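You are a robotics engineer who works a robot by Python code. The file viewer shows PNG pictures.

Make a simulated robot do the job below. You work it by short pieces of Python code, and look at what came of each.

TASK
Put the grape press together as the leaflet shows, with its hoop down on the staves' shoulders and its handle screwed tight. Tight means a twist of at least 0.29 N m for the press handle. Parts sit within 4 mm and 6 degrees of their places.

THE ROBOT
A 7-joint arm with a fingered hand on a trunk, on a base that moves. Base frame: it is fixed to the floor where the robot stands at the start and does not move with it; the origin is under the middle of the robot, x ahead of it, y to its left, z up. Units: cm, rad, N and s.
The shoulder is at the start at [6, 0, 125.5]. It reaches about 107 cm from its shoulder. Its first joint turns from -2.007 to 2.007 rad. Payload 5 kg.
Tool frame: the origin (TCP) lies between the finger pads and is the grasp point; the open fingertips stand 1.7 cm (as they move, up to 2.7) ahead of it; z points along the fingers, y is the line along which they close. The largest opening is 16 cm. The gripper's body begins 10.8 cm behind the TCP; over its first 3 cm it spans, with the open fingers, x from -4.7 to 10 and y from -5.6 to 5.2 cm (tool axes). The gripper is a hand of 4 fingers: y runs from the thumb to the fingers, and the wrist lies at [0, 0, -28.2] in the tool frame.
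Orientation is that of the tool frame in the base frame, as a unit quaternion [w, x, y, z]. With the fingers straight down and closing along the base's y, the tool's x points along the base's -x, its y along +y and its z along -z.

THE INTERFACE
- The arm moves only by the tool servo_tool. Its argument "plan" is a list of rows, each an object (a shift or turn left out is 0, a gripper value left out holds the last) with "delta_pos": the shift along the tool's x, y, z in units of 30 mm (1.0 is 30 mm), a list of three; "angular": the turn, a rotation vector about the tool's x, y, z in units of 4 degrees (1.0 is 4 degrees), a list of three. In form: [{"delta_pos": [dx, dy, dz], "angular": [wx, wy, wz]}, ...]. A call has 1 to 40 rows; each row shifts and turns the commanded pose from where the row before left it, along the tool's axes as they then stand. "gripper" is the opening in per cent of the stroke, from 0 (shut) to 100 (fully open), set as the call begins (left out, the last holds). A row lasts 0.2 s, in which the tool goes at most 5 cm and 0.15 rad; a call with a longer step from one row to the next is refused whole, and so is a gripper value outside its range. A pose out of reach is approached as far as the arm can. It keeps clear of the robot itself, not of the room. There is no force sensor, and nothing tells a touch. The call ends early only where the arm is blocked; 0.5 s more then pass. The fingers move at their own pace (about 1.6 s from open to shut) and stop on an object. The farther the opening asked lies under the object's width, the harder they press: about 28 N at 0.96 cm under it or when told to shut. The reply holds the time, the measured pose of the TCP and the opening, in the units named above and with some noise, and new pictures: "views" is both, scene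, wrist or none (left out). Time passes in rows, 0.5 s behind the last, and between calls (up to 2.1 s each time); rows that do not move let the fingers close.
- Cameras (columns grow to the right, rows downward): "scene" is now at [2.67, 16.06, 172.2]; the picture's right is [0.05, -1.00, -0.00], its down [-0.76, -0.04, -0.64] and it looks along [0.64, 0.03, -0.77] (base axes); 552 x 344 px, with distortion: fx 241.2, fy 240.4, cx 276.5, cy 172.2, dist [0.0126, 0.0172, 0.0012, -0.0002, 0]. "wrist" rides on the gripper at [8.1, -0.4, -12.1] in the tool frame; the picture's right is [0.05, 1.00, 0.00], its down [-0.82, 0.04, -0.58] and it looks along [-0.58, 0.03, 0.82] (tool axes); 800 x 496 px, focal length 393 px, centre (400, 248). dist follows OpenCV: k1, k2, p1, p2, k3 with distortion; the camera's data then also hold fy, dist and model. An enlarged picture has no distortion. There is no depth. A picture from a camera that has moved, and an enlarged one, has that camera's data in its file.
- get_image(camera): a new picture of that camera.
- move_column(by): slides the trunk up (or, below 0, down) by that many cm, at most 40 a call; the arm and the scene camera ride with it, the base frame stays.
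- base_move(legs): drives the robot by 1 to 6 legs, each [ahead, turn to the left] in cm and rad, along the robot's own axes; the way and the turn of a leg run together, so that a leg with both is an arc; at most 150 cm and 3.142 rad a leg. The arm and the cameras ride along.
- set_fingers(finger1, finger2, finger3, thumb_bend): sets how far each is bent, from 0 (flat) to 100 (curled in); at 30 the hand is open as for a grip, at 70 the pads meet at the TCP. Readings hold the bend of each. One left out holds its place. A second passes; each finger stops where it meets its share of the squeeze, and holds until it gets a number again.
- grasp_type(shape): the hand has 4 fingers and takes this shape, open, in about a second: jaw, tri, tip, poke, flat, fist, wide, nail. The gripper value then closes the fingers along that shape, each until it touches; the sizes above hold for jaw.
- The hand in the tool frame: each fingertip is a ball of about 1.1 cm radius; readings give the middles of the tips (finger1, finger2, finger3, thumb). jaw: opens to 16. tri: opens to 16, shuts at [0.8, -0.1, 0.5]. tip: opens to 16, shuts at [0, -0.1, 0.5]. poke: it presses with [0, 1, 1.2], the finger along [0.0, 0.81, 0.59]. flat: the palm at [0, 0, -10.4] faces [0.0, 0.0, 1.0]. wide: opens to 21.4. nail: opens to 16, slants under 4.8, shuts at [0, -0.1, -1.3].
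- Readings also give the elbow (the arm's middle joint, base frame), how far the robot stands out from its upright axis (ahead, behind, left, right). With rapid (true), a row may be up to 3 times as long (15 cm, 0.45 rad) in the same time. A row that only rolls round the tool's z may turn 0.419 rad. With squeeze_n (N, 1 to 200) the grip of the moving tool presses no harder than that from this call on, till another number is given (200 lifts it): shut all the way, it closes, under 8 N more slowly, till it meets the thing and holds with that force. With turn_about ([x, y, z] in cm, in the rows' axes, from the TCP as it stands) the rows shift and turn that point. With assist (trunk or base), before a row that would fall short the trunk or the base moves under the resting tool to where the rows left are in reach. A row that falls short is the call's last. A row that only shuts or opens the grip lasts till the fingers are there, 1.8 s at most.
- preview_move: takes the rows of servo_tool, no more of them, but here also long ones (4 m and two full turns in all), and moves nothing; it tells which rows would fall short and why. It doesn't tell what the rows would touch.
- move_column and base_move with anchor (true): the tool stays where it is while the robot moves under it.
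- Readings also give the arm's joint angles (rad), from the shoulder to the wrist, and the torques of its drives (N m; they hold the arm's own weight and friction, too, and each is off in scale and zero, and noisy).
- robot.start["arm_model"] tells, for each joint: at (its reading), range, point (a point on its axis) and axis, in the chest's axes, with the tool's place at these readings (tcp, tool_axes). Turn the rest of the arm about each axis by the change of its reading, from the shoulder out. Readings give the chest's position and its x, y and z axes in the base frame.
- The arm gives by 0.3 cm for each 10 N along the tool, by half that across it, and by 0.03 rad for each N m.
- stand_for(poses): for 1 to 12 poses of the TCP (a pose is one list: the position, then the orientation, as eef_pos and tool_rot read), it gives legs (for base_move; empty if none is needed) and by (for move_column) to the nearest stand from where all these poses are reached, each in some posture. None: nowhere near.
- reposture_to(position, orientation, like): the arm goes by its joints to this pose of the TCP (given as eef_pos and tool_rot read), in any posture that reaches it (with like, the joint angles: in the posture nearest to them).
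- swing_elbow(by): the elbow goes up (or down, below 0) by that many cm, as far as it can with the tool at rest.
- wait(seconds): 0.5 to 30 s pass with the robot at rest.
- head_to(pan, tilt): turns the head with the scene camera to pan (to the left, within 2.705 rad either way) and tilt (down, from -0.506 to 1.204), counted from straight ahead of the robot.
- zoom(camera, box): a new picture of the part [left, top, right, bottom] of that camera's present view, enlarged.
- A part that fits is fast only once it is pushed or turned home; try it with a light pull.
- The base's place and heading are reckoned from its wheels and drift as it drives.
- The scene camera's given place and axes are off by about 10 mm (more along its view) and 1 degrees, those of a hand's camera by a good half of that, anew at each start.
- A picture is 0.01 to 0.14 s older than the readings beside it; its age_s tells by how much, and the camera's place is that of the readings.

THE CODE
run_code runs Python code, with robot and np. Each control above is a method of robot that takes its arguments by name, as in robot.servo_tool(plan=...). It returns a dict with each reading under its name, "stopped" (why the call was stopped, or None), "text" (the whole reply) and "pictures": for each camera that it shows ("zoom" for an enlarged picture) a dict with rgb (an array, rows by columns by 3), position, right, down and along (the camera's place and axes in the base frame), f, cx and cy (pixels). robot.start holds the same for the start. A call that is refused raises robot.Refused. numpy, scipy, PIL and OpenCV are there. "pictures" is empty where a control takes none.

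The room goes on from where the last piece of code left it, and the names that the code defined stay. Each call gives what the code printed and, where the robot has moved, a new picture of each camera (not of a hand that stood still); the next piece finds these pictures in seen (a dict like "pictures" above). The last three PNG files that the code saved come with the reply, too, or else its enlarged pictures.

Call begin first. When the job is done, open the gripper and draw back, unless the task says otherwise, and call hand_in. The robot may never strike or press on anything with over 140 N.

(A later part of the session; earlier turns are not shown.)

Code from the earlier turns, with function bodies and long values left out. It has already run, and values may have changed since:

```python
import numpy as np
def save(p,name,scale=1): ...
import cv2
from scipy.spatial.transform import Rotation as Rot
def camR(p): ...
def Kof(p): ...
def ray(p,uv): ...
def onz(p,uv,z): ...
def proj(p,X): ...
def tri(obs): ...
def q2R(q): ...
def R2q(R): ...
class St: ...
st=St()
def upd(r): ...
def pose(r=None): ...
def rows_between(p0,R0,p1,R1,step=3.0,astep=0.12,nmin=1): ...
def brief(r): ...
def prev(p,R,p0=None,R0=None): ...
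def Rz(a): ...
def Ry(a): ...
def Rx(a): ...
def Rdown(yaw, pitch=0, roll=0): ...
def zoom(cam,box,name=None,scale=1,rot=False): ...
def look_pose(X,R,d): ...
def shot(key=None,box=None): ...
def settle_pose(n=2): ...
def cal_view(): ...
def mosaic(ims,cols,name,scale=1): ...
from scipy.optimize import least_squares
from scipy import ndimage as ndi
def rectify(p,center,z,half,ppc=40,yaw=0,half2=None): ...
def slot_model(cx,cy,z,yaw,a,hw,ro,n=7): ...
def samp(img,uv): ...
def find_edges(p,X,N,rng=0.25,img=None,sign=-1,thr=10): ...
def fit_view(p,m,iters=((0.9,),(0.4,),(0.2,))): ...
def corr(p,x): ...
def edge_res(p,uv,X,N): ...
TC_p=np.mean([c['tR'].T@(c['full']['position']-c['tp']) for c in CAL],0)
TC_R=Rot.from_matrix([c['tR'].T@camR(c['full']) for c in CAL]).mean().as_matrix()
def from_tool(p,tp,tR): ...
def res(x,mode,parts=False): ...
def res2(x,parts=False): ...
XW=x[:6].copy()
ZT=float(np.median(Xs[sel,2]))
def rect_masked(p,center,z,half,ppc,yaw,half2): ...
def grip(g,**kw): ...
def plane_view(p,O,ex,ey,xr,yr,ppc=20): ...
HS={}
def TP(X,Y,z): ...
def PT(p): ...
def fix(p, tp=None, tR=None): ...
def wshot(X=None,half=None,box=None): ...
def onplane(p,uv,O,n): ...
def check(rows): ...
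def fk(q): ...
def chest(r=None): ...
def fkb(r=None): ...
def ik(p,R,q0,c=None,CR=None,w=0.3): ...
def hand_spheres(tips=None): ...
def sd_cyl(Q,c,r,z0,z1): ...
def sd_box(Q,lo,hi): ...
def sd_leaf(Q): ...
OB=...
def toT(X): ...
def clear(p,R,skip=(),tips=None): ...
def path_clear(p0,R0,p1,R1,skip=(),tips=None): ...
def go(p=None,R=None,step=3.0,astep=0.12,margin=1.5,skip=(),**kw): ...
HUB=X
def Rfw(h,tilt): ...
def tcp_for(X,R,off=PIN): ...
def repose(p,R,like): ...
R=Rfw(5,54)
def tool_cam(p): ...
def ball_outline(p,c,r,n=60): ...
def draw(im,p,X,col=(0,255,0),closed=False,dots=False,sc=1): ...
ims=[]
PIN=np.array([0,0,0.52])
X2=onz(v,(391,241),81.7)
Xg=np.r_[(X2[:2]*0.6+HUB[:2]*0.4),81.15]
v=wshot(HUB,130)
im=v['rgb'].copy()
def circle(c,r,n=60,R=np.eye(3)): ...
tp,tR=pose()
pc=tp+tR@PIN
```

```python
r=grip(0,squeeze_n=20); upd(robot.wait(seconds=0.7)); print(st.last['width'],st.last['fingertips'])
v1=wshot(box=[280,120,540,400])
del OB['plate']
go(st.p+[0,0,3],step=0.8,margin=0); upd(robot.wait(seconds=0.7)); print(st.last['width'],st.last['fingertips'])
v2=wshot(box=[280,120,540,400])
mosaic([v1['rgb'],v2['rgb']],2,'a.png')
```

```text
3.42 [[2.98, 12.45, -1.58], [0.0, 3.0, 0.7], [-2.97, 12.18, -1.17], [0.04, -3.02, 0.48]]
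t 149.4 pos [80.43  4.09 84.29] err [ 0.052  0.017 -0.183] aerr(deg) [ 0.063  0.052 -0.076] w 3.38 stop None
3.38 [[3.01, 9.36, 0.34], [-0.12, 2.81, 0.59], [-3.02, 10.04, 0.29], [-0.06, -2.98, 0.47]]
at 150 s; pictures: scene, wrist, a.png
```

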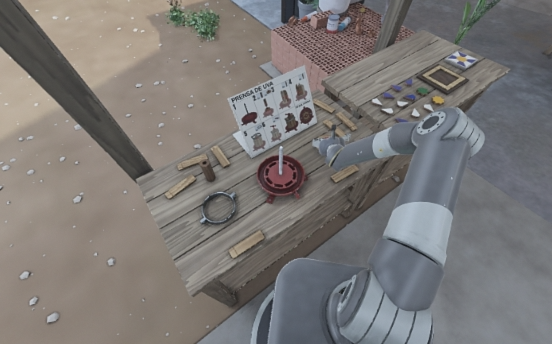

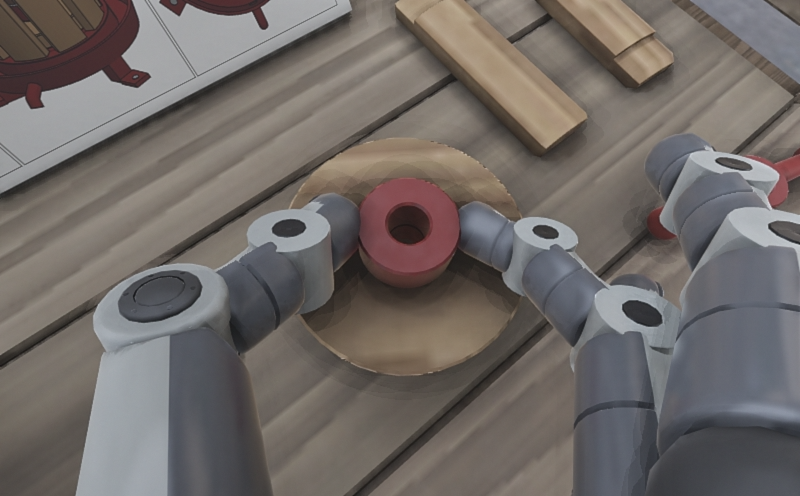

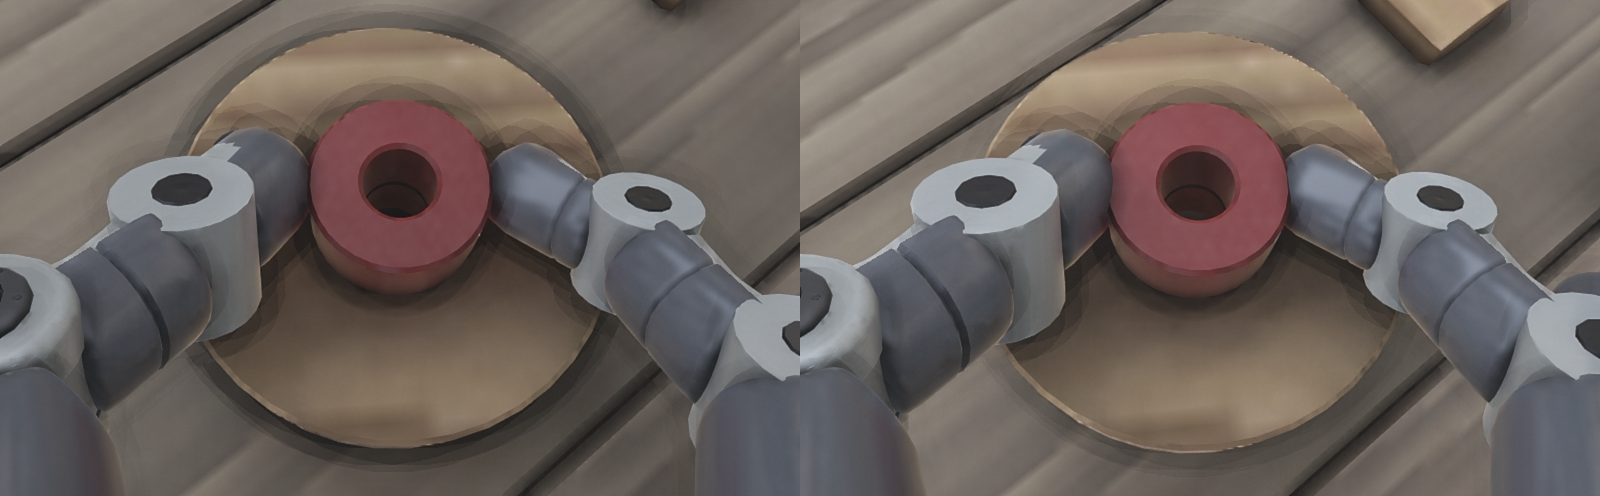

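```python
for i in range(4):
    r=upd(robot.wait(seconds=1.0)); print(r['width'],r['bend'],r['fingertips'],r['shape'])
print(r['text'])
```

```text
3.38 [27.0, 62.0, 22.0, 62.0] [[3.01, 9.36, 0.34], [-0.12, 2.81, 0.59], [-3.02, 10.04, 0.29], [-0.06, -2.98, 0.47]] tip
3.38 [27.0, 62.0, 22.0, 62.0] [[3.01, 9.36, 0.34], [-0.12, 2.81, 0.59], [-3.02, 10.04, 0.29], [-0.06, -2.98, 0.47]] tip
3.38 [27.0, 62.0, 22.0, 62.0] [[3.01, 9.36, 0.34], [-0.12, 2.81, 0.59], [-3.02, 10.04, 0.29], [-0.06, -2.98, 0.47]] tip
3.38 [27.0, 62.0, 22.0, 62.0] [[3.01, 9.36, 0.34], [-0.12, 2.81, 0.59], [-3.02, 10.04, 0.29], [-0.06, -2.98, 0.47]] tip
t: 154.1
eef_pos: [80.47, 4.11, 84.31]
tool_rot: [-0.021, 0.89, 0.039, 0.454]
width: 3.38
shape: tip
bend: [27.0, 62.0, 22.0, 62.0]
fingertips: [[3.01, 9.36, 0.34], [-0.12, 2.81, 0.59], [-3.02, 10.04, 0.29], [-0.06, -2.98, 0.47]]
joint angles: [0.431, 1.286, 0.574, 1.705, 0.326, -0.787, 1.051]
joint torques: [1.04, -29.53, 10.1, -5.71, -0.96, -1.86, 0.11]
elbow: [41.54, -14.05, 133.11]
trunk travel left (down, up): [-86.4, 12.6]
robot x, y, heading: [0.17, 0.27, -0.004]
stands out: [84.9, 30.2, 34.5, 34.5]
chest position: [0.02, -0.04, 125.53]
chest axes: [[1.0, 0.0, -0.0003], [0.0, 1.0, 0.0], [0.0003, 0.0, 1.0]]
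head pan, tilt: [0.152, 1.0]
at 154 s; pictures: scene, wrist
```

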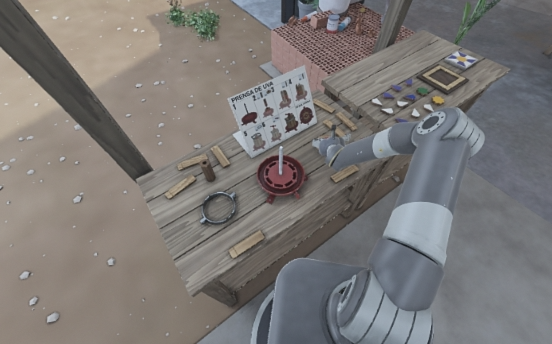

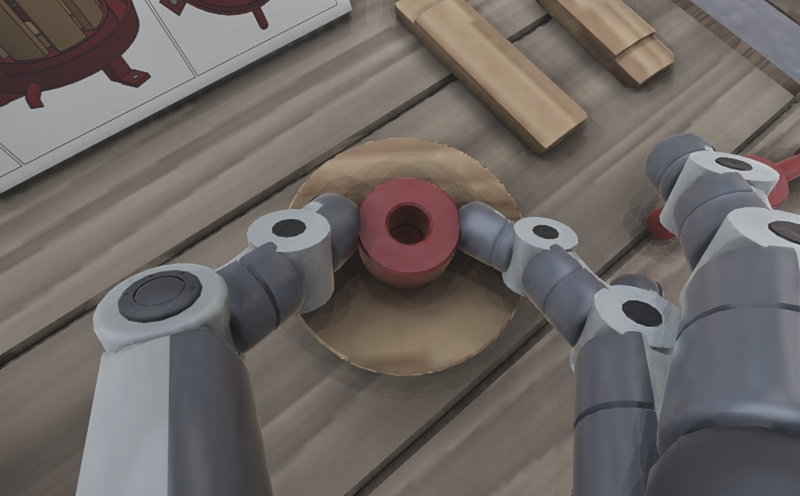

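```python
go(st.p+[0,0,-2.2],step=0.8,margin=-1)
r=upd(robot.set_fingers(finger1=2,finger3=2)); print(r['width'],r['bend'],r['fingertips'],r['shape'])
r=upd(robot.wait(seconds=1.0)); print(r['width'],r['bend'],r['fingertips'],r['shape'])
go(st.p+[0,0,2.2],step=0.8,margin=-1)
r=upd(robot.wait(seconds=1.0)); print(r['width'],r['bend'],r['fingertips'],r['shape'])
v3=wshot(box=[280,120,540,400])
mosaic([v2['rgb'],v3['rgb']],2,'a.png')
```

```text
t 155.2 pos [80.43  4.22 82.11] err [ 0.052  0.147 -0.163] aerr(deg) [ 0.117 -0.048  0.076] w 3.38 stop None
13.61 [7.0, 62.0, 5.0, 62.0] [[3.01, 11.91, -1.04], [-0.12, 2.81, 0.59], [-3.01, 12.12, -1.21], [-0.06, -2.98, 0.47]] fingers
13.82 [6.0, 62.0, 3.0, 62.0] [[3.1, 12.1, -1.22], [-0.12, 2.81, 0.59], [-2.97, 12.41, -1.5], [-0.06, -2.98, 0.47]] fingers
t 158.2 pos [80.46  4.14 84.4 ] err [ 0.082  0.067 -0.073] aerr(deg) [ 0.169 -0.046 -0.026] w 13.82 stop None
13.82 [6.0, 62.0, 3.0, 62.0] [[3.1, 12.1, -1.22], [-0.12, 2.81, 0.59], [-2.97, 12.41, -1.5], [-0.06, -2.98, 0.47]] fingers
at 159 s; pictures: scene, wrist, a.png
```

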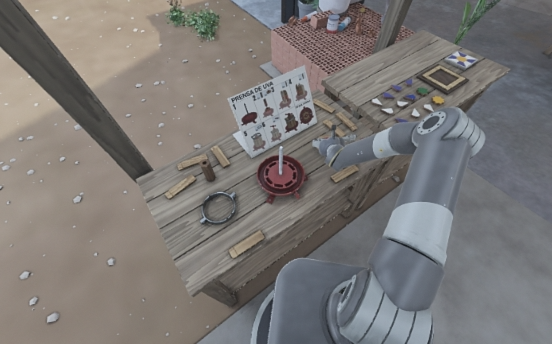

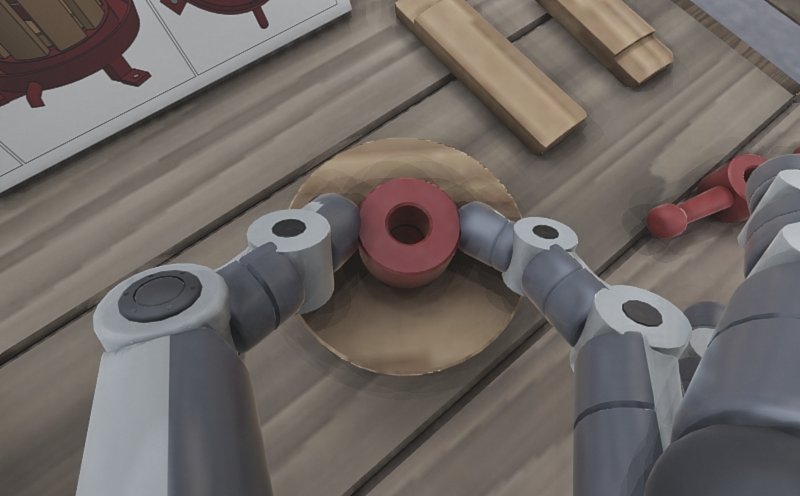

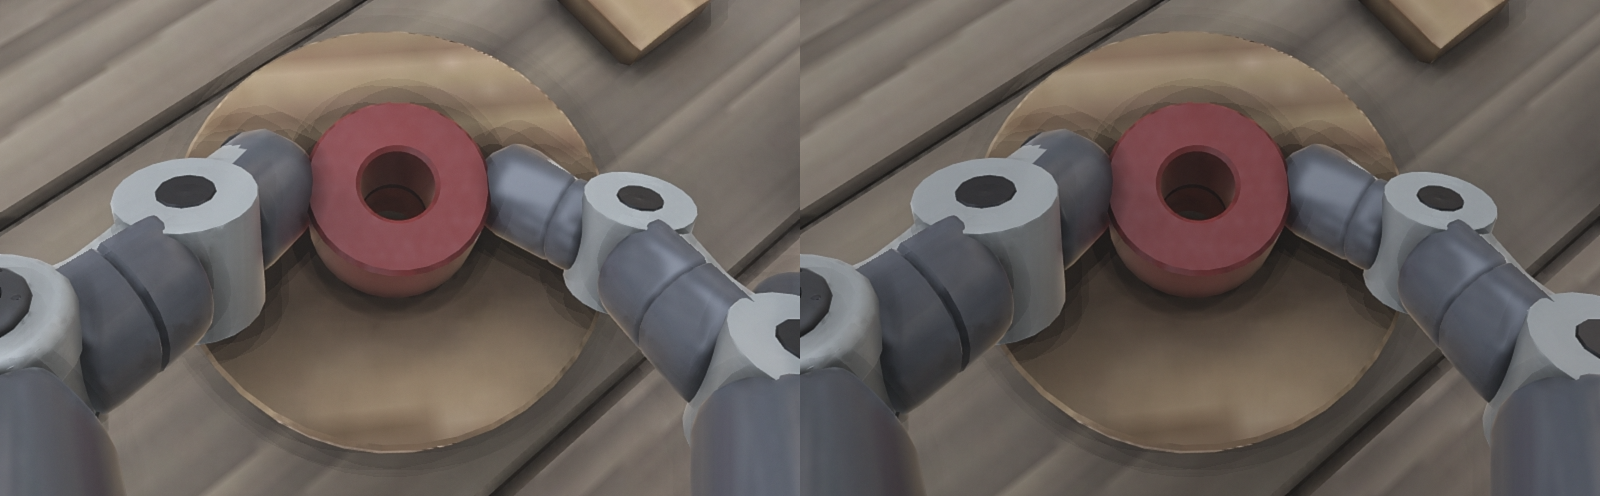

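```python
def smooth(p,s=0.8):
    return [ndi.gaussian_filter(p['rgb'][...,k].astype(float),s) for k in range(3)]
def search(p,chs,X,T,rng,thr=3.0,pol=None):
    a=proj(p,X); t=proj(p,X+0.02*T)-a; t/=np.linalg.norm(t,axis=1)[:,None]+1e-12; n=np.c_[t[:,1],-t[:,0]]
    s=np.arange(-rng-2,rng+2.01,0.5); G=0
    for ch in chs:
        v=np.mean([samp(ch,a[:,None,:]+s[None,:,None]*n[:,None,:]+k*t[:,None,:]) for k in (-2,0,2)],0)
        G=G+(np.gradient(v,axis=1)*2)**2
    bad=~np.isfinite(G).all(1); G=np.sqrt(np.nan_to_num(G)/len(chs)); W=G*np.exp(-0.5*(s/(rng*1.0))**2)
    pk=np.zeros_like(G,bool); pk[:,1:-1]=(G[:,1:-1]>=G[:,:-2])&(G[:,1:-1]>G[:,2:]); W=W*pk
    i=np.clip(W.argmax(1),1,len(s)-2); ar=np.arange(len(X)); g0,g1,g2=G[ar,i-1],G[ar,i],G[ar,i+1]
    so=s[i]+0.5*np.clip(0.5*(g0-g2)/(g0-2*g1+g2-1e-9),-1,1)
    return a+so[:,None]*n,n,(g1>thr)&~bad&(abs(so)<=rng)
def occluded_by_hand(q,X,tips,grow=0.15):
    # q: camera in tool frame, X in tool frame
    S,L=hand_spheres(tips); k=[i for i,l in enumerate(L) if l[0] in 'ft']; S=S[k]
    ex=[]
    for f in range(4):
        s=S[6*f:6*f+6]
        for a,b in zip(s[:-1],s[1:]): ex+= [a*0.75+b*0.25,(a+b)/2,a*0.25+b*0.75]
    S=np.vstack([S,ex]); o=q['position']; d=X-o; D=np.linalg.norm(d,axis=1); d=d/D[:,None]
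    c=S[:,:3]-o; al=d@c.T; pe=np.sqrt(np.maximum((c**2).sum(1)[None]-al**2,0))
    return ((pe<S[:,3][None]+grow)&(al<D[:,None]+0.5)).any(1)
def track(views,model,R,t,rngs=(14,7,3),sig=(1,1,1,10,10,10),thr=3.0,occ=None,show=None):
    # model(p,R,t)->(X,T) in object frame ; sig: prior sigmas (cm, deg) along the object's axes
    R0,t0=R.copy(),np.array(t,float); x=np.zeros(6); sg=np.r_[sig[:3],np.radians(sig[3:])]
    P_=lambda x:(R0@Rot.from_rotvec(x[3:]).as_matrix(),t0+R0@x[:3])
    CH=[smooth(p) for p in views]
    for rng in rngs:
        R,t=P_(x); obs=[]
        for p,chs in zip(views,CH):
            X,T=model(p,R,t); Xw=X@R.T+t
            uv,n,ok=search(p,chs,Xw,T@R.T,rng,thr)
            if occ is not None: ok&=~occ(p,Xw)
            obs.append((p,X[ok],uv[ok],n[ok]))
        def f(y):
            R,t=P_(y*sg); r=np.concatenate([((proj(p,X@R.T+t)-uv)*n).sum(1) for p,X,uv,n in obs if len(X)]); c=max(1.0,rng/5)
            return np.r_[np.sign(r)*np.sqrt(np.log1p((r/c)**2))*c*0.5,y]
        s=least_squares(f,x/sg); x=s.x*sg
    R,t=P_(x); r=np.concatenate([((proj(p,X@R.T+t)-uv)*n).sum(1) for p,X,uv,n in obs if len(X)])
    ims=[]
    for p,X,uv,n in obs:
        im=p['rgb'].copy(); Xa,_=model(p,R,t); draw(im,p,Xa@R.T+t,(255,0,0),dots=True); 
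        if len(X): draw(im,p,X@R.T+t,dots=True)
        ims.append(im)
    st.ims=ims; st.fitq=(len(r),round(float(np.median(abs(r))),2),round(float((abs(r)<1.5).mean()),2))
    st.sd=np.sqrt(np.diag(np.linalg.inv(s.jac.T@s.jac)))*np.array(sig)
    return R,t
def circs(specs):
    X=[];T=[]
    for r,z,n in specs:
        a=np.linspace(0,2*np.pi,n,endpoint=False); X.append(np.c_[r*np.cos(a),r*np.sin(a),0*a+z]); T.append(np.c_[-np.sin(a),np.cos(a),0*a])
    return np.vstack(X),np.vstack(T)
def plate_model(p,R,t): return circs([(1.9,3.78,50),(0.9,3.78,30),(5.3,1.68,120)])
def inhand(v,model,Rh,th,**kw):
    q=tool_cam(v['raw']); tips=st.last['fingertips']
    return track([q],model,Rh,th,occ=lambda p,X:occluded_by_hand(p,X,tips),**kw)
Rh=st.R.T@np.eye(3); th=PIN+Rh@[0,0,-3.2]
Rh,th=inhand(v3,plate_model,Rh,th,sig=(.3,.3,.3,4,4,.001)); print(st.fitq,st.sd); save(st.ims[0],'a.png',1.5)
print('axis in world',st.R@Rh[:,2],'bottom centre rel pinch',st.R@(th-PIN))
st.held=np.array([[*(th+Rh@[4*np.cos(a),4*np.sin(a),1]),1.4] for a in np.arange(0,6.28,0.5)])
go(st.p+[0,0,24])
R=Rfw(15,54); go(TP(0,0,104.5)-R@th,R); upd(robot.wait(seconds=0.5))
```

```text
(161, 0.27, 0.84) [0.012 0.01  0.02  0.179 0.172 0.001]
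axis in world [0.018 0.003 1.   ] bottom centre rel pinch [-0.09  -0.049 -3.142]
t 161.2 pos [ 80.35   4.07 108.3 ] err [-0.028 -0.003 -0.173] aerr(deg) [ 0.013  0.049 -0.23 ] w 13.82 stop None
t 163.6 pos [ 58.75  23.89 107.87] err [ 0.126 -0.009 -0.078] aerr(deg) [-0.111 -0.024 -0.089] w 13.81 stop None
at 164 s; pictures: scene, wrist, a.png
```

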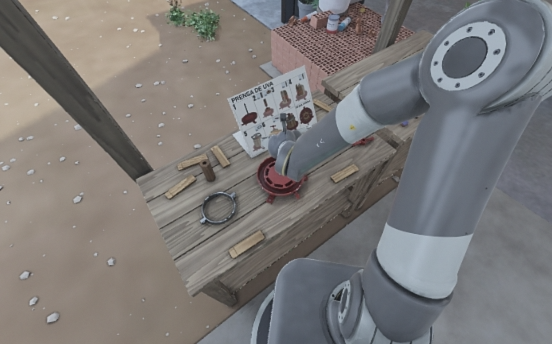

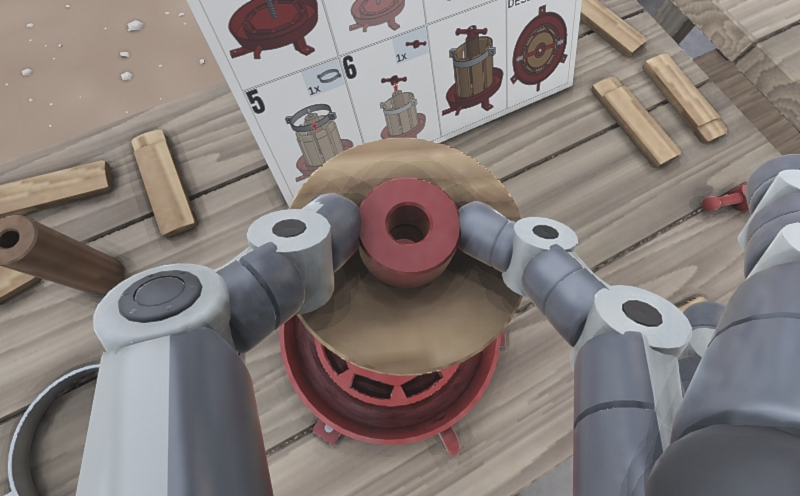

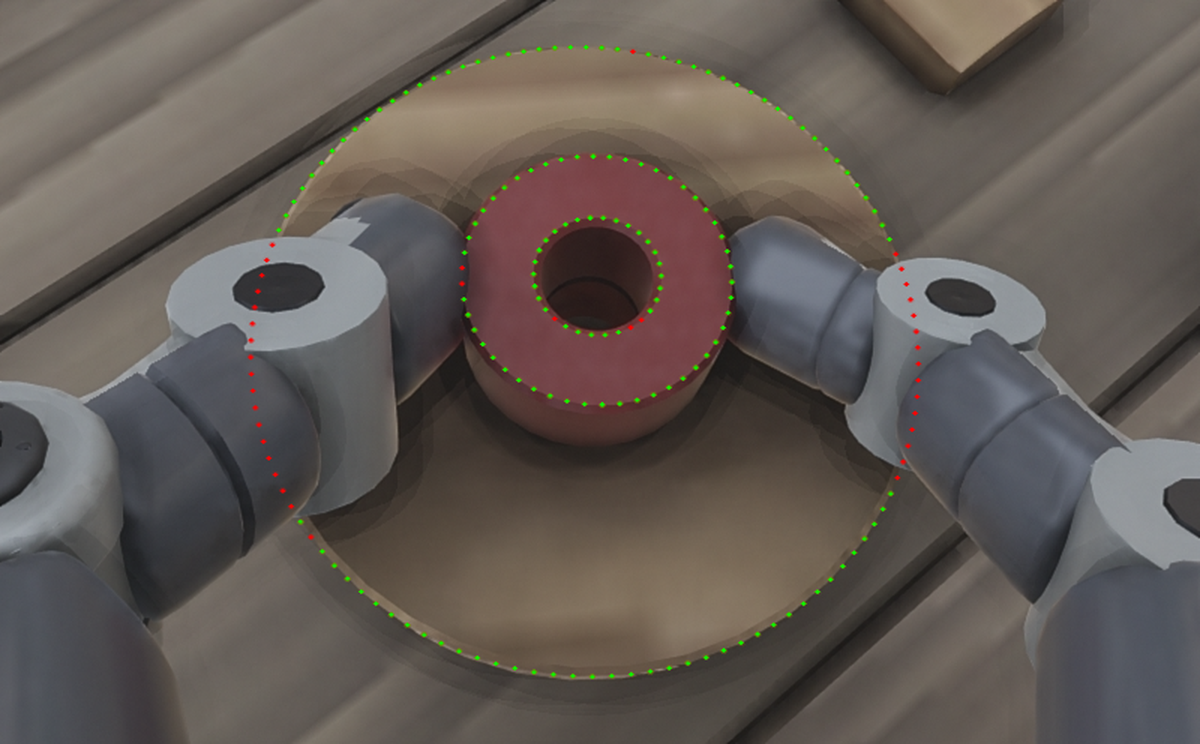

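```python
def level(R,Rh,axis=(0,0,1)):
    a=R@Rh[:,2]; b=np.array(axis,float); c=np.cross(a,b)
    return Rot.from_rotvec(c/max(np.linalg.norm(c),1e-9)*np.arctan2(np.linalg.norm(c),a@b)).as_matrix()@R
def best_pose(v):
    # tool pose consistent with the calibrated picture v
    q=tool_cam(v['raw']); R=camR(v)@camR(q).T; return v['position']-R@q['position'],R
R=level(st.R,Rh)
for z in (102.6,101.4,100.4,98.0):
    go(TP(0,0,z)-R@th,R,step=0.5,skip=('held','spindle')); upd(robot.wait(seconds=0.5))
    v=wshot(box=[280,120,540,400]); R2,t2=inhand(v,plate_model,Rh,th,sig=(.3,.3,.3,4,4,.001)); bp,bR=best_pose(v)
    print(z,'shift',bR@(t2-th),'axis',bR@R2[:,2],'bottom',PT(bp+bR@t2),st.fitq,st.last['joint torques'])
    if np.linalg.norm(t2-th)>0.25: break
save(st.ims[0],'a.png')
```

```text
t 165.2 pos [ 58.56  24.   106.08] err [-0.005  0.12   0.039] aerr(deg) [-0.278  0.097  0.054] w 13.81 stop None
102.6 shift [0.    0.002 0.006] axis [0.006 0.003 1.   ] bottom [ -0.087   0.044 102.605] (149, 0.35, 0.78) [1.25, -18.54, 5.88, -7.54, -0.94, -2.02, 0.06]
t 166.9 pos [ 58.58  23.94 104.72] err [ 0.015  0.06  -0.121] aerr(deg) [-0.278  0.097  0.054] w 13.81 stop None
101.4 shift [ 0.003 -0.001 -0.006] axis [0.006 0.005 1.   ] bottom [ -0.046   0.03  101.308] (152, 0.39, 0.75) [1.03, -18.48, 6.07, -6.64, -0.99, -1.95, 0.11]
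t 168.2 pos [ 58.61  23.94 103.89] err [0.045 0.06  0.049] aerr(deg) [-0.33   0.09   0.155] w 13.81 stop None
100.4 shift [ 0.002 -0.007 -0.002] axis [0.005 0.006 1.   ] bottom [ -0.063   0.028 100.35 ] (155, 0.34, 0.77) [1.02, -19.34, 6.72, -6.45, -0.98, -2.02, 0.08]
t 170.1 pos [ 58.59  23.87 101.36] err [ 0.025 -0.01  -0.081] aerr(deg) [-0.33   0.09   0.155] w 13.81 stop None
98.0 shift [ 0.003 -0.004  0.   ] axis [0.005 0.005 1.   ] bottom [ 0.049 -0.021 97.881] (162, 0.31, 0.83) [0.91, -20.36, 6.89, -5.48, -0.99, -2.0, 0.09]
at 171 s; pictures: scene, wrist, a.png
```

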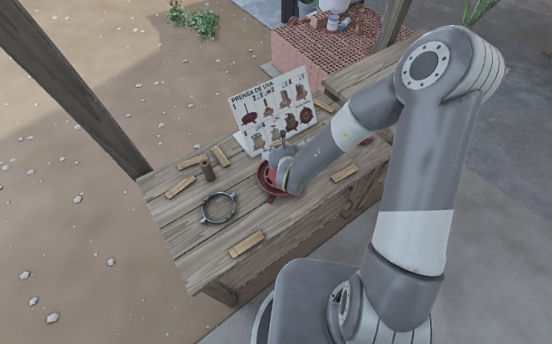

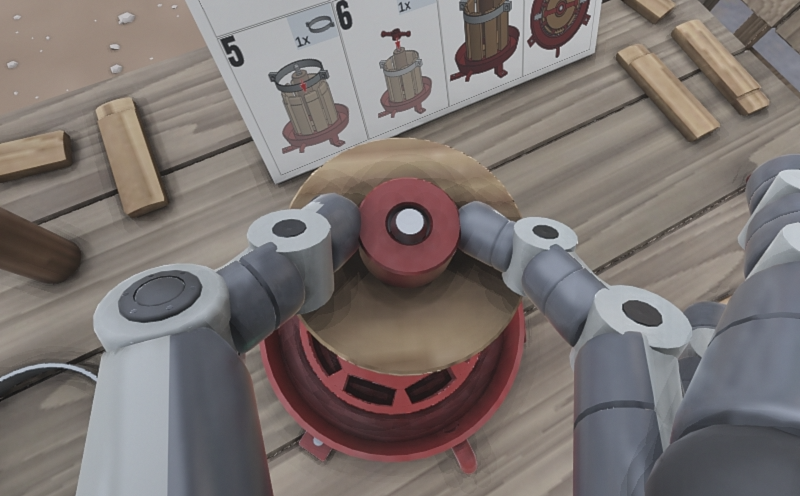

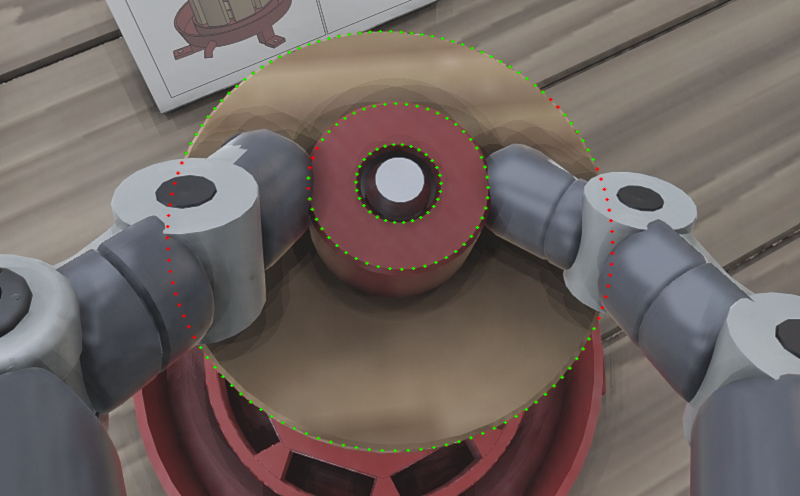

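```python
for z in (94,90,86,84.2,83.6):
    go(TP(0,0,z)-R@th,R,step=0.8,skip=('held',('spindle','tip')),margin=0.2); upd(robot.wait(seconds=0.5))
    v=wshot(box=[280,120,540,400]); R2,t2=inhand(v,plate_model,Rh,th,sig=(.3,.3,.3,4,4,.001),rngs=(7,3)); bp,bR=best_pose(v)
    print(z,'shift',bR@(t2-th),'axis',bR@R2[:,2],'bottom',PT(bp+bR@t2),st.fitq,st.last['joint torques'])
    if np.linalg.norm(t2-th)>0.25: break
save(st.ims[0],'a.png')
```

```text
t 172.1 pos [58.51 23.94 97.23] err [-0.055  0.06  -0.211] aerr(deg) [-0.278  0.097  0.054] w 13.81 stop None
94 shift [ 0.002 -0.003  0.002] axis [0.004 0.003 1.   ] bottom [-0.034  0.086 93.788] (147, 0.28, 0.84) [1.12, -21.67, 7.59, -4.2, -1.04, -2.07, 0.08]
t 174.0 pos [58.59 23.85 93.21] err [ 0.025 -0.03  -0.231] aerr(deg) [-0.278  0.097  0.054] w 13.82 stop None
90 shift [-0.017 -0.003  0.007] axis [0.01  0.004 1.   ] bottom [-0.02   0.091 89.705] (144, 0.23, 0.83) [0.8, -22.63, 7.76, -2.51, -1.06, -2.1, 0.07]
t 175.9 pos [58.7  23.89 89.32] err [ 0.135  0.01  -0.121] aerr(deg) [-0.278  0.097  0.054] w 13.82 stop None
86 shift [-0.006 -0.005  0.003] axis [0.006 0.002 1.   ] bottom [ 0.086  0.086 85.886] (147, 0.22, 0.84) [1.03, -23.54, 8.08, -1.4, -0.98, -2.11, 0.06]
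t 177.4 pos [58.56 23.88 87.4 ] err [-0.005  0.    -0.241] aerr(deg) [-0.278  0.097  0.054] w 13.82 stop None
84.2 shift [-0.009 -0.004  0.004] axis [0.007 0.002 1.   ] bottom [-0.003 -0.013 84.013] (146, 0.23, 0.83) [1.08, -23.84, 8.33, -1.55, -1.0, -2.06, 0.05]
t 178.4 pos [58.72 24.04 87.13] err [0.155 0.16  0.089] aerr(deg) [-0.109 -0.037  0.266] w 13.79 stop None
83.6 shift [-0.006 -0.012  0.031] axis [ 0.004 -0.     1.   ] bottom [-0.007  0.156 83.623] (148, 0.3, 0.82) [1.19, -20.57, 6.19, 0.4, -0.15, -0.69, 0.01]
at 179 s; pictures: scene, wrist, a.png
```

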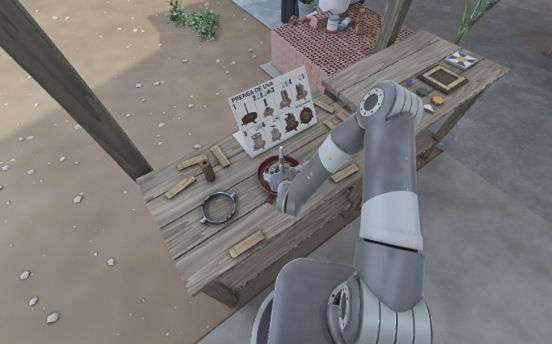

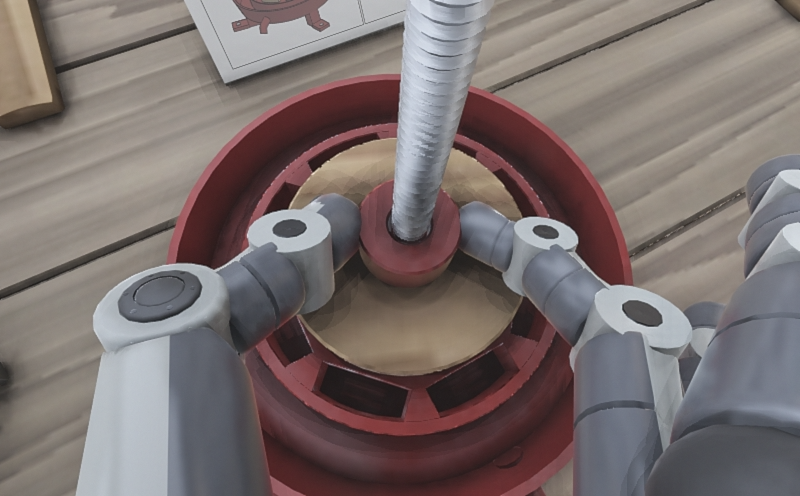

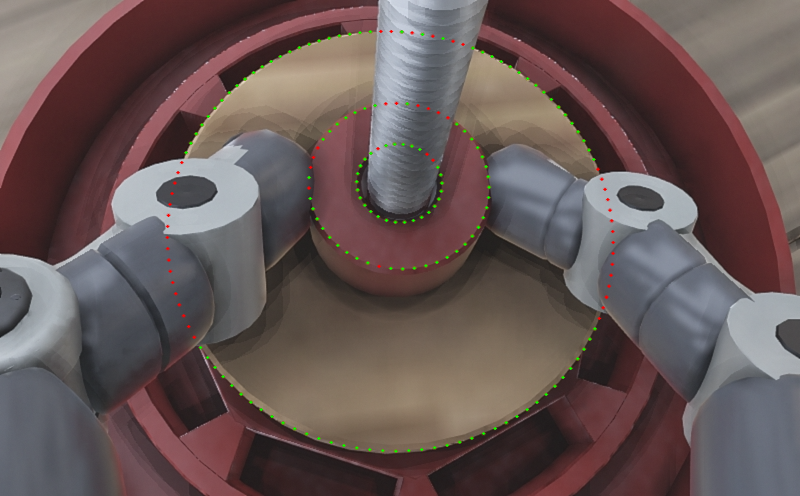

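```python
r=upd(robot.set_fingers(finger2=52,thumb_bend=52)); print(r['fingertips'],r['joint torques'])
st.held=np.zeros((0,4))
OB['plate']=lambda Q:np.minimum(sd_cyl(Q,(0,0),5.3,78,85.35),sd_cyl(Q,(0,0),2.0,78,87.3))
go(st.p-st.R[:,2]*9+[0,0,2],step=1.5,margin=-0.5)
go(st.p+[0,0,16])
upd(robot.grasp_type(shape='jaw'))
v=wshot(TP(0,0,86),170); save(v,'a.png')
print(st.last['joint angles'])
XT=TP(-24.8,20,88)
for h,t in ((60,30),(60,15),(60,0)):
    R=Rfw(h,t); q,e=ik(XT,R,st.last['joint angles']); print(h,t,q,e)
```

```text
[[3.03, 12.39, -1.57], [0.06, 5.1, 0.67], [-2.97, 12.41, -1.5], [-0.03, -5.03, 0.33]] [0.89, -21.72, 6.97, -1.18, -0.7, -1.37, 0.12]
t 182.0 pos [51.36 21.97 94.09] err [-0.083  0.005 -0.11 ] aerr(deg) [-0.056 -0.03   0.165] w 16.18 stop None
Traceback (most recent call last):
  File "code38", line 6, in <module>
    go(st.p+[0,0,16])
    ~~^^^^^^^^^^^^^^^
  File "code27", line 50, in go
    return _go2(p,R,step,astep,**kw)
  File "code21", line 13, in go
    if not ok: raise RuntimeError('preview: '+t)
               ^^^^^^^^^^^^^^^^^^^^^^^^^^^^^^^^^
RuntimeError: preview: would fall short: row 3, 4, 5, 6 (row 3: joint 4 at its end (1 is at the shoulder); short by 2.6 cm and 0.0 rad; the last pose is in reach with the trunk moved by -10.0 cm; with assist the robot looks for a place from which the rows are in reach)
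at 182 s; pictures: scene, wrist
```

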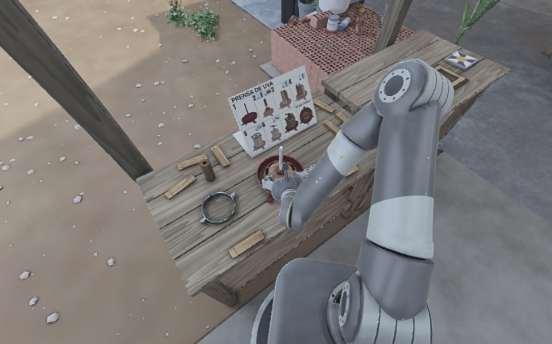

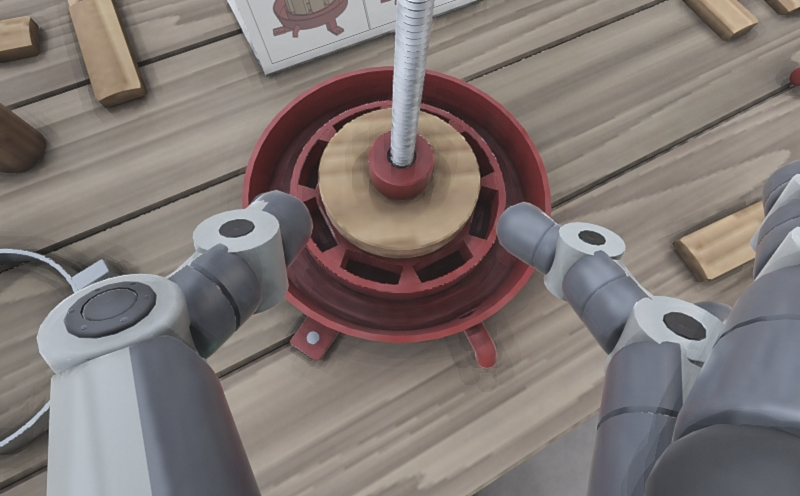

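```python
go(st.p+[0,0,16],Rfw(25,20))
upd(robot.grasp_type(shape='jaw'))
XT=TP(-24.8,20,86)
for h,t in ((50,30),(50,15),(50,0)):
    R=Rfw(h,t); q,e=ik(XT+[0,0,3],R,st.last['joint angles']); print(h,t,q,e)
go(TP(-20,-5,110),Rfw(50,30))
VT=[]
for h,t,d in ((50,60,36),(50,20,34),(90,55,36)):
    R=Rfw(h,t); p=look_pose(XT,R,d); print(PT(p))
    try: go(p,R)
    except RuntimeError as e: print(e); continue
    upd(robot.wait(seconds=0.5)); VT.append(wshot(XT,120))
mosaic([v['rgb'] for v in VT],2,'a.png')
```

```text
t 184.3 pos [ 51.44  22.01 109.94] err [-0.003  0.045 -0.26 ] aerr(deg) [ 0.043 -0.054  0.111] w 16.18 stop None
50 30 [-0.301  1.202  0.796  1.524  1.646 -0.604 -0.331] 0.011154659973680517
50 15 [-0.389  1.266  0.823  1.239  2.273 -0.932 -0.767] 0.010604068732104248
50 0 [-0.532  1.438  0.909  0.777  2.584 -1.459 -0.864] 0.030768013395687074
t 186.9 pos [ 41.35  34.91 109.83] err [-0.092  0.081 -0.17 ] aerr(deg) [-0.188 -0.276  0.016] w 15.99 stop None
[-24.584  11.353 105.62 ]
t 189.1 pos [ 49.91  49.65 105.44] err [-0.087  0.15  -0.18 ] aerr(deg) [-0.023 -0.159  0.091] w 15.99 stop None
[-25.976  25.386 104.644]
t 191.8 pos [ 59.11  60.23 104.38] err [ 0.002 -0.035 -0.264] aerr(deg) [-0.069  0.274  0.091] w 15.97 stop None
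[-20.328  14.728 106.297]
t 194.4 pos [ 55.32  48.81 106.23] err [-0.063  0.018 -0.067] aerr(deg) [ 0.015 -0.222  0.25 ] w 15.97 stop None
at 195 s; pictures: scene, wrist, a.png
```

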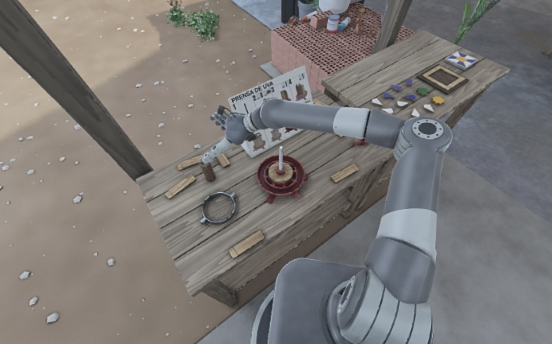

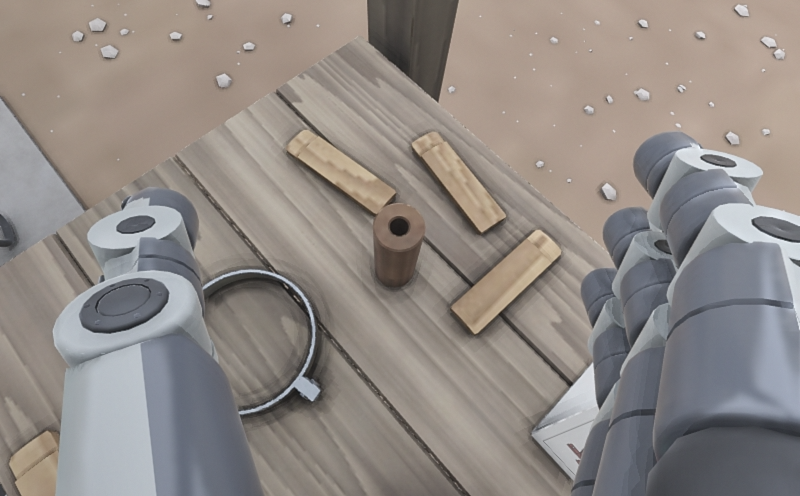

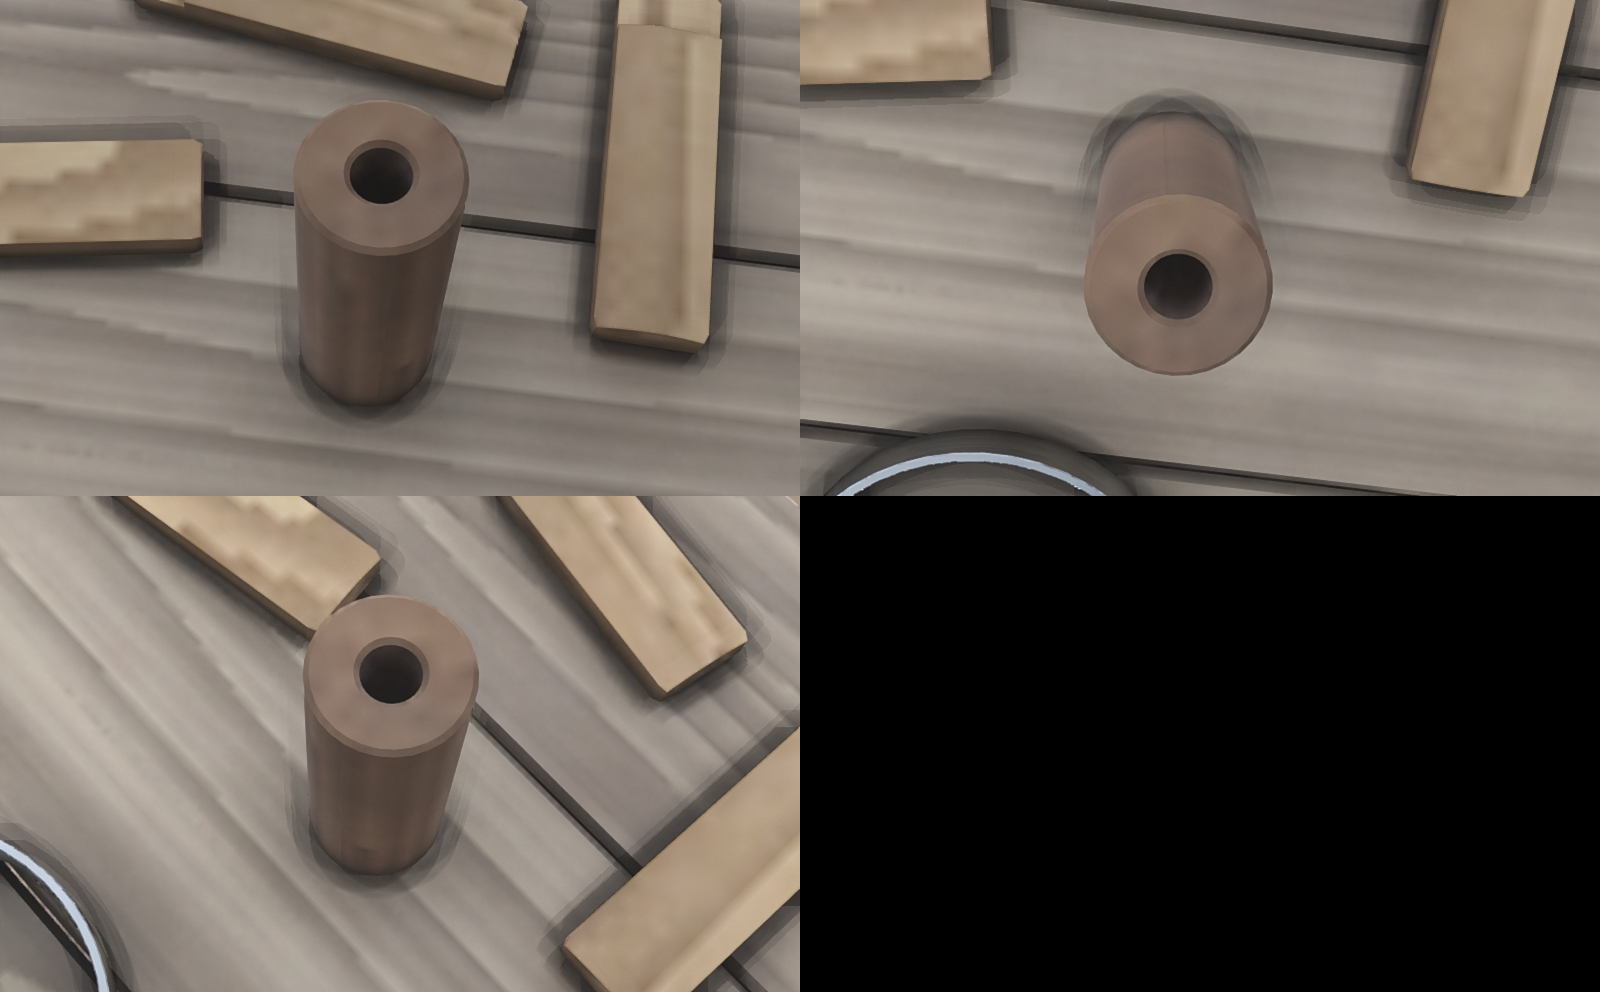

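```python
X,e=tri(list(zip(VT,[(381,173),(378,286),(391,174)]))); print(PT(X),e); TUBE=X
print('d',np.linalg.norm(onz(VT[1],(284,284),X[2]-.15)-onz(VT[1],(473,284),X[2]-.15)),'hole',np.linalg.norm(onz(VT[1],(344,286),X[2]-.15)-onz(VT[1],(413,286),X[2]-.15)))
TL=X[2]-ZT; TR=2.15
def tube_model(p,R,t):
    c=R.T@(p['position']-t); a0=np.arctan2(c[1],c[0]); da=np.arccos(min(1,TR/np.hypot(c[0],c[1])))
    X,T=circs([(TR-0.15,TL,50),(0.78,TL-0.15,20)]); X=[X];T=[T]
    for s in (-1,1):
        z=np.linspace(0.5,TL-0.5,30); X.append(np.c_[TR*np.cos(a0+s*da)+0*z,TR*np.sin(a0+s*da)+0*z,z]); T.append(np.tile([0,0,1.],(30,1)))
    a=a0+np.linspace(-da,da,30)*0.9; X.append(np.c_[TR*np.cos(a),TR*np.sin(a),0*a+0.13]); T.append(np.c_[-np.sin(a),np.cos(a),0*a])
    return np.vstack(X),np.vstack(T)
Rt,tt=track(VT,tube_model,np.eye(3),np.r_[X[:2],ZT],sig=(.3,.3,.3,.01,.01,.01),rngs=(7,4)); print(PT(tt),st.fitq); mosaic(st.ims,2,'a.png')
OB['tube']=lambda Q,c=PT(tt),h=X[2]:sd_cyl(Q,c,2.15,78,h)
upd(robot.grasp_type(shape='tip')); grip(42)
R=Rfw(50,12); Xg=np.r_[tt[:2],X[2]-2.0]
go(tcp_for(Xg+[0,0,8],R),R)
go(tcp_for(Xg,R),R,step=1.5,margin=0.3); upd(robot.wait(seconds=0.5))
v=wshot(box=[260,120,560,420]); Rh,th=inhand(v,tube_model,R.T,R.T@(tt-st.p),sig=(.3,.3,.3,.01,.01,.01)); print(R@(th-PIN),st.fitq); save(st.ims[0],'b.png',1.5)
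```

```text
[-25.48   20.077  89.971] [0.04273305189446514, 0.0207525757634337, 0.037197888161058304]
d 4.382298662555158 hole 1.6005453601977315
[-25.454  20.028  78.062] (398, 1.46, 0.52)
t 200.9 pos [55.74 56.08 96.28] err [ 0.092  0.089 -0.229] aerr(deg) [-0.211  0.115  0.085] w 6.64 stop None
t 202.6 pos [55.7  56.07 88.48] err [ 0.052  0.079 -0.029] aerr(deg) [-0.211  0.115  0.085] w 6.64 stop None
[-0.035  0.208 -9.583] (137, 0.51, 0.83)
at 203 s; pictures: scene, wrist, a.png, b.png
```

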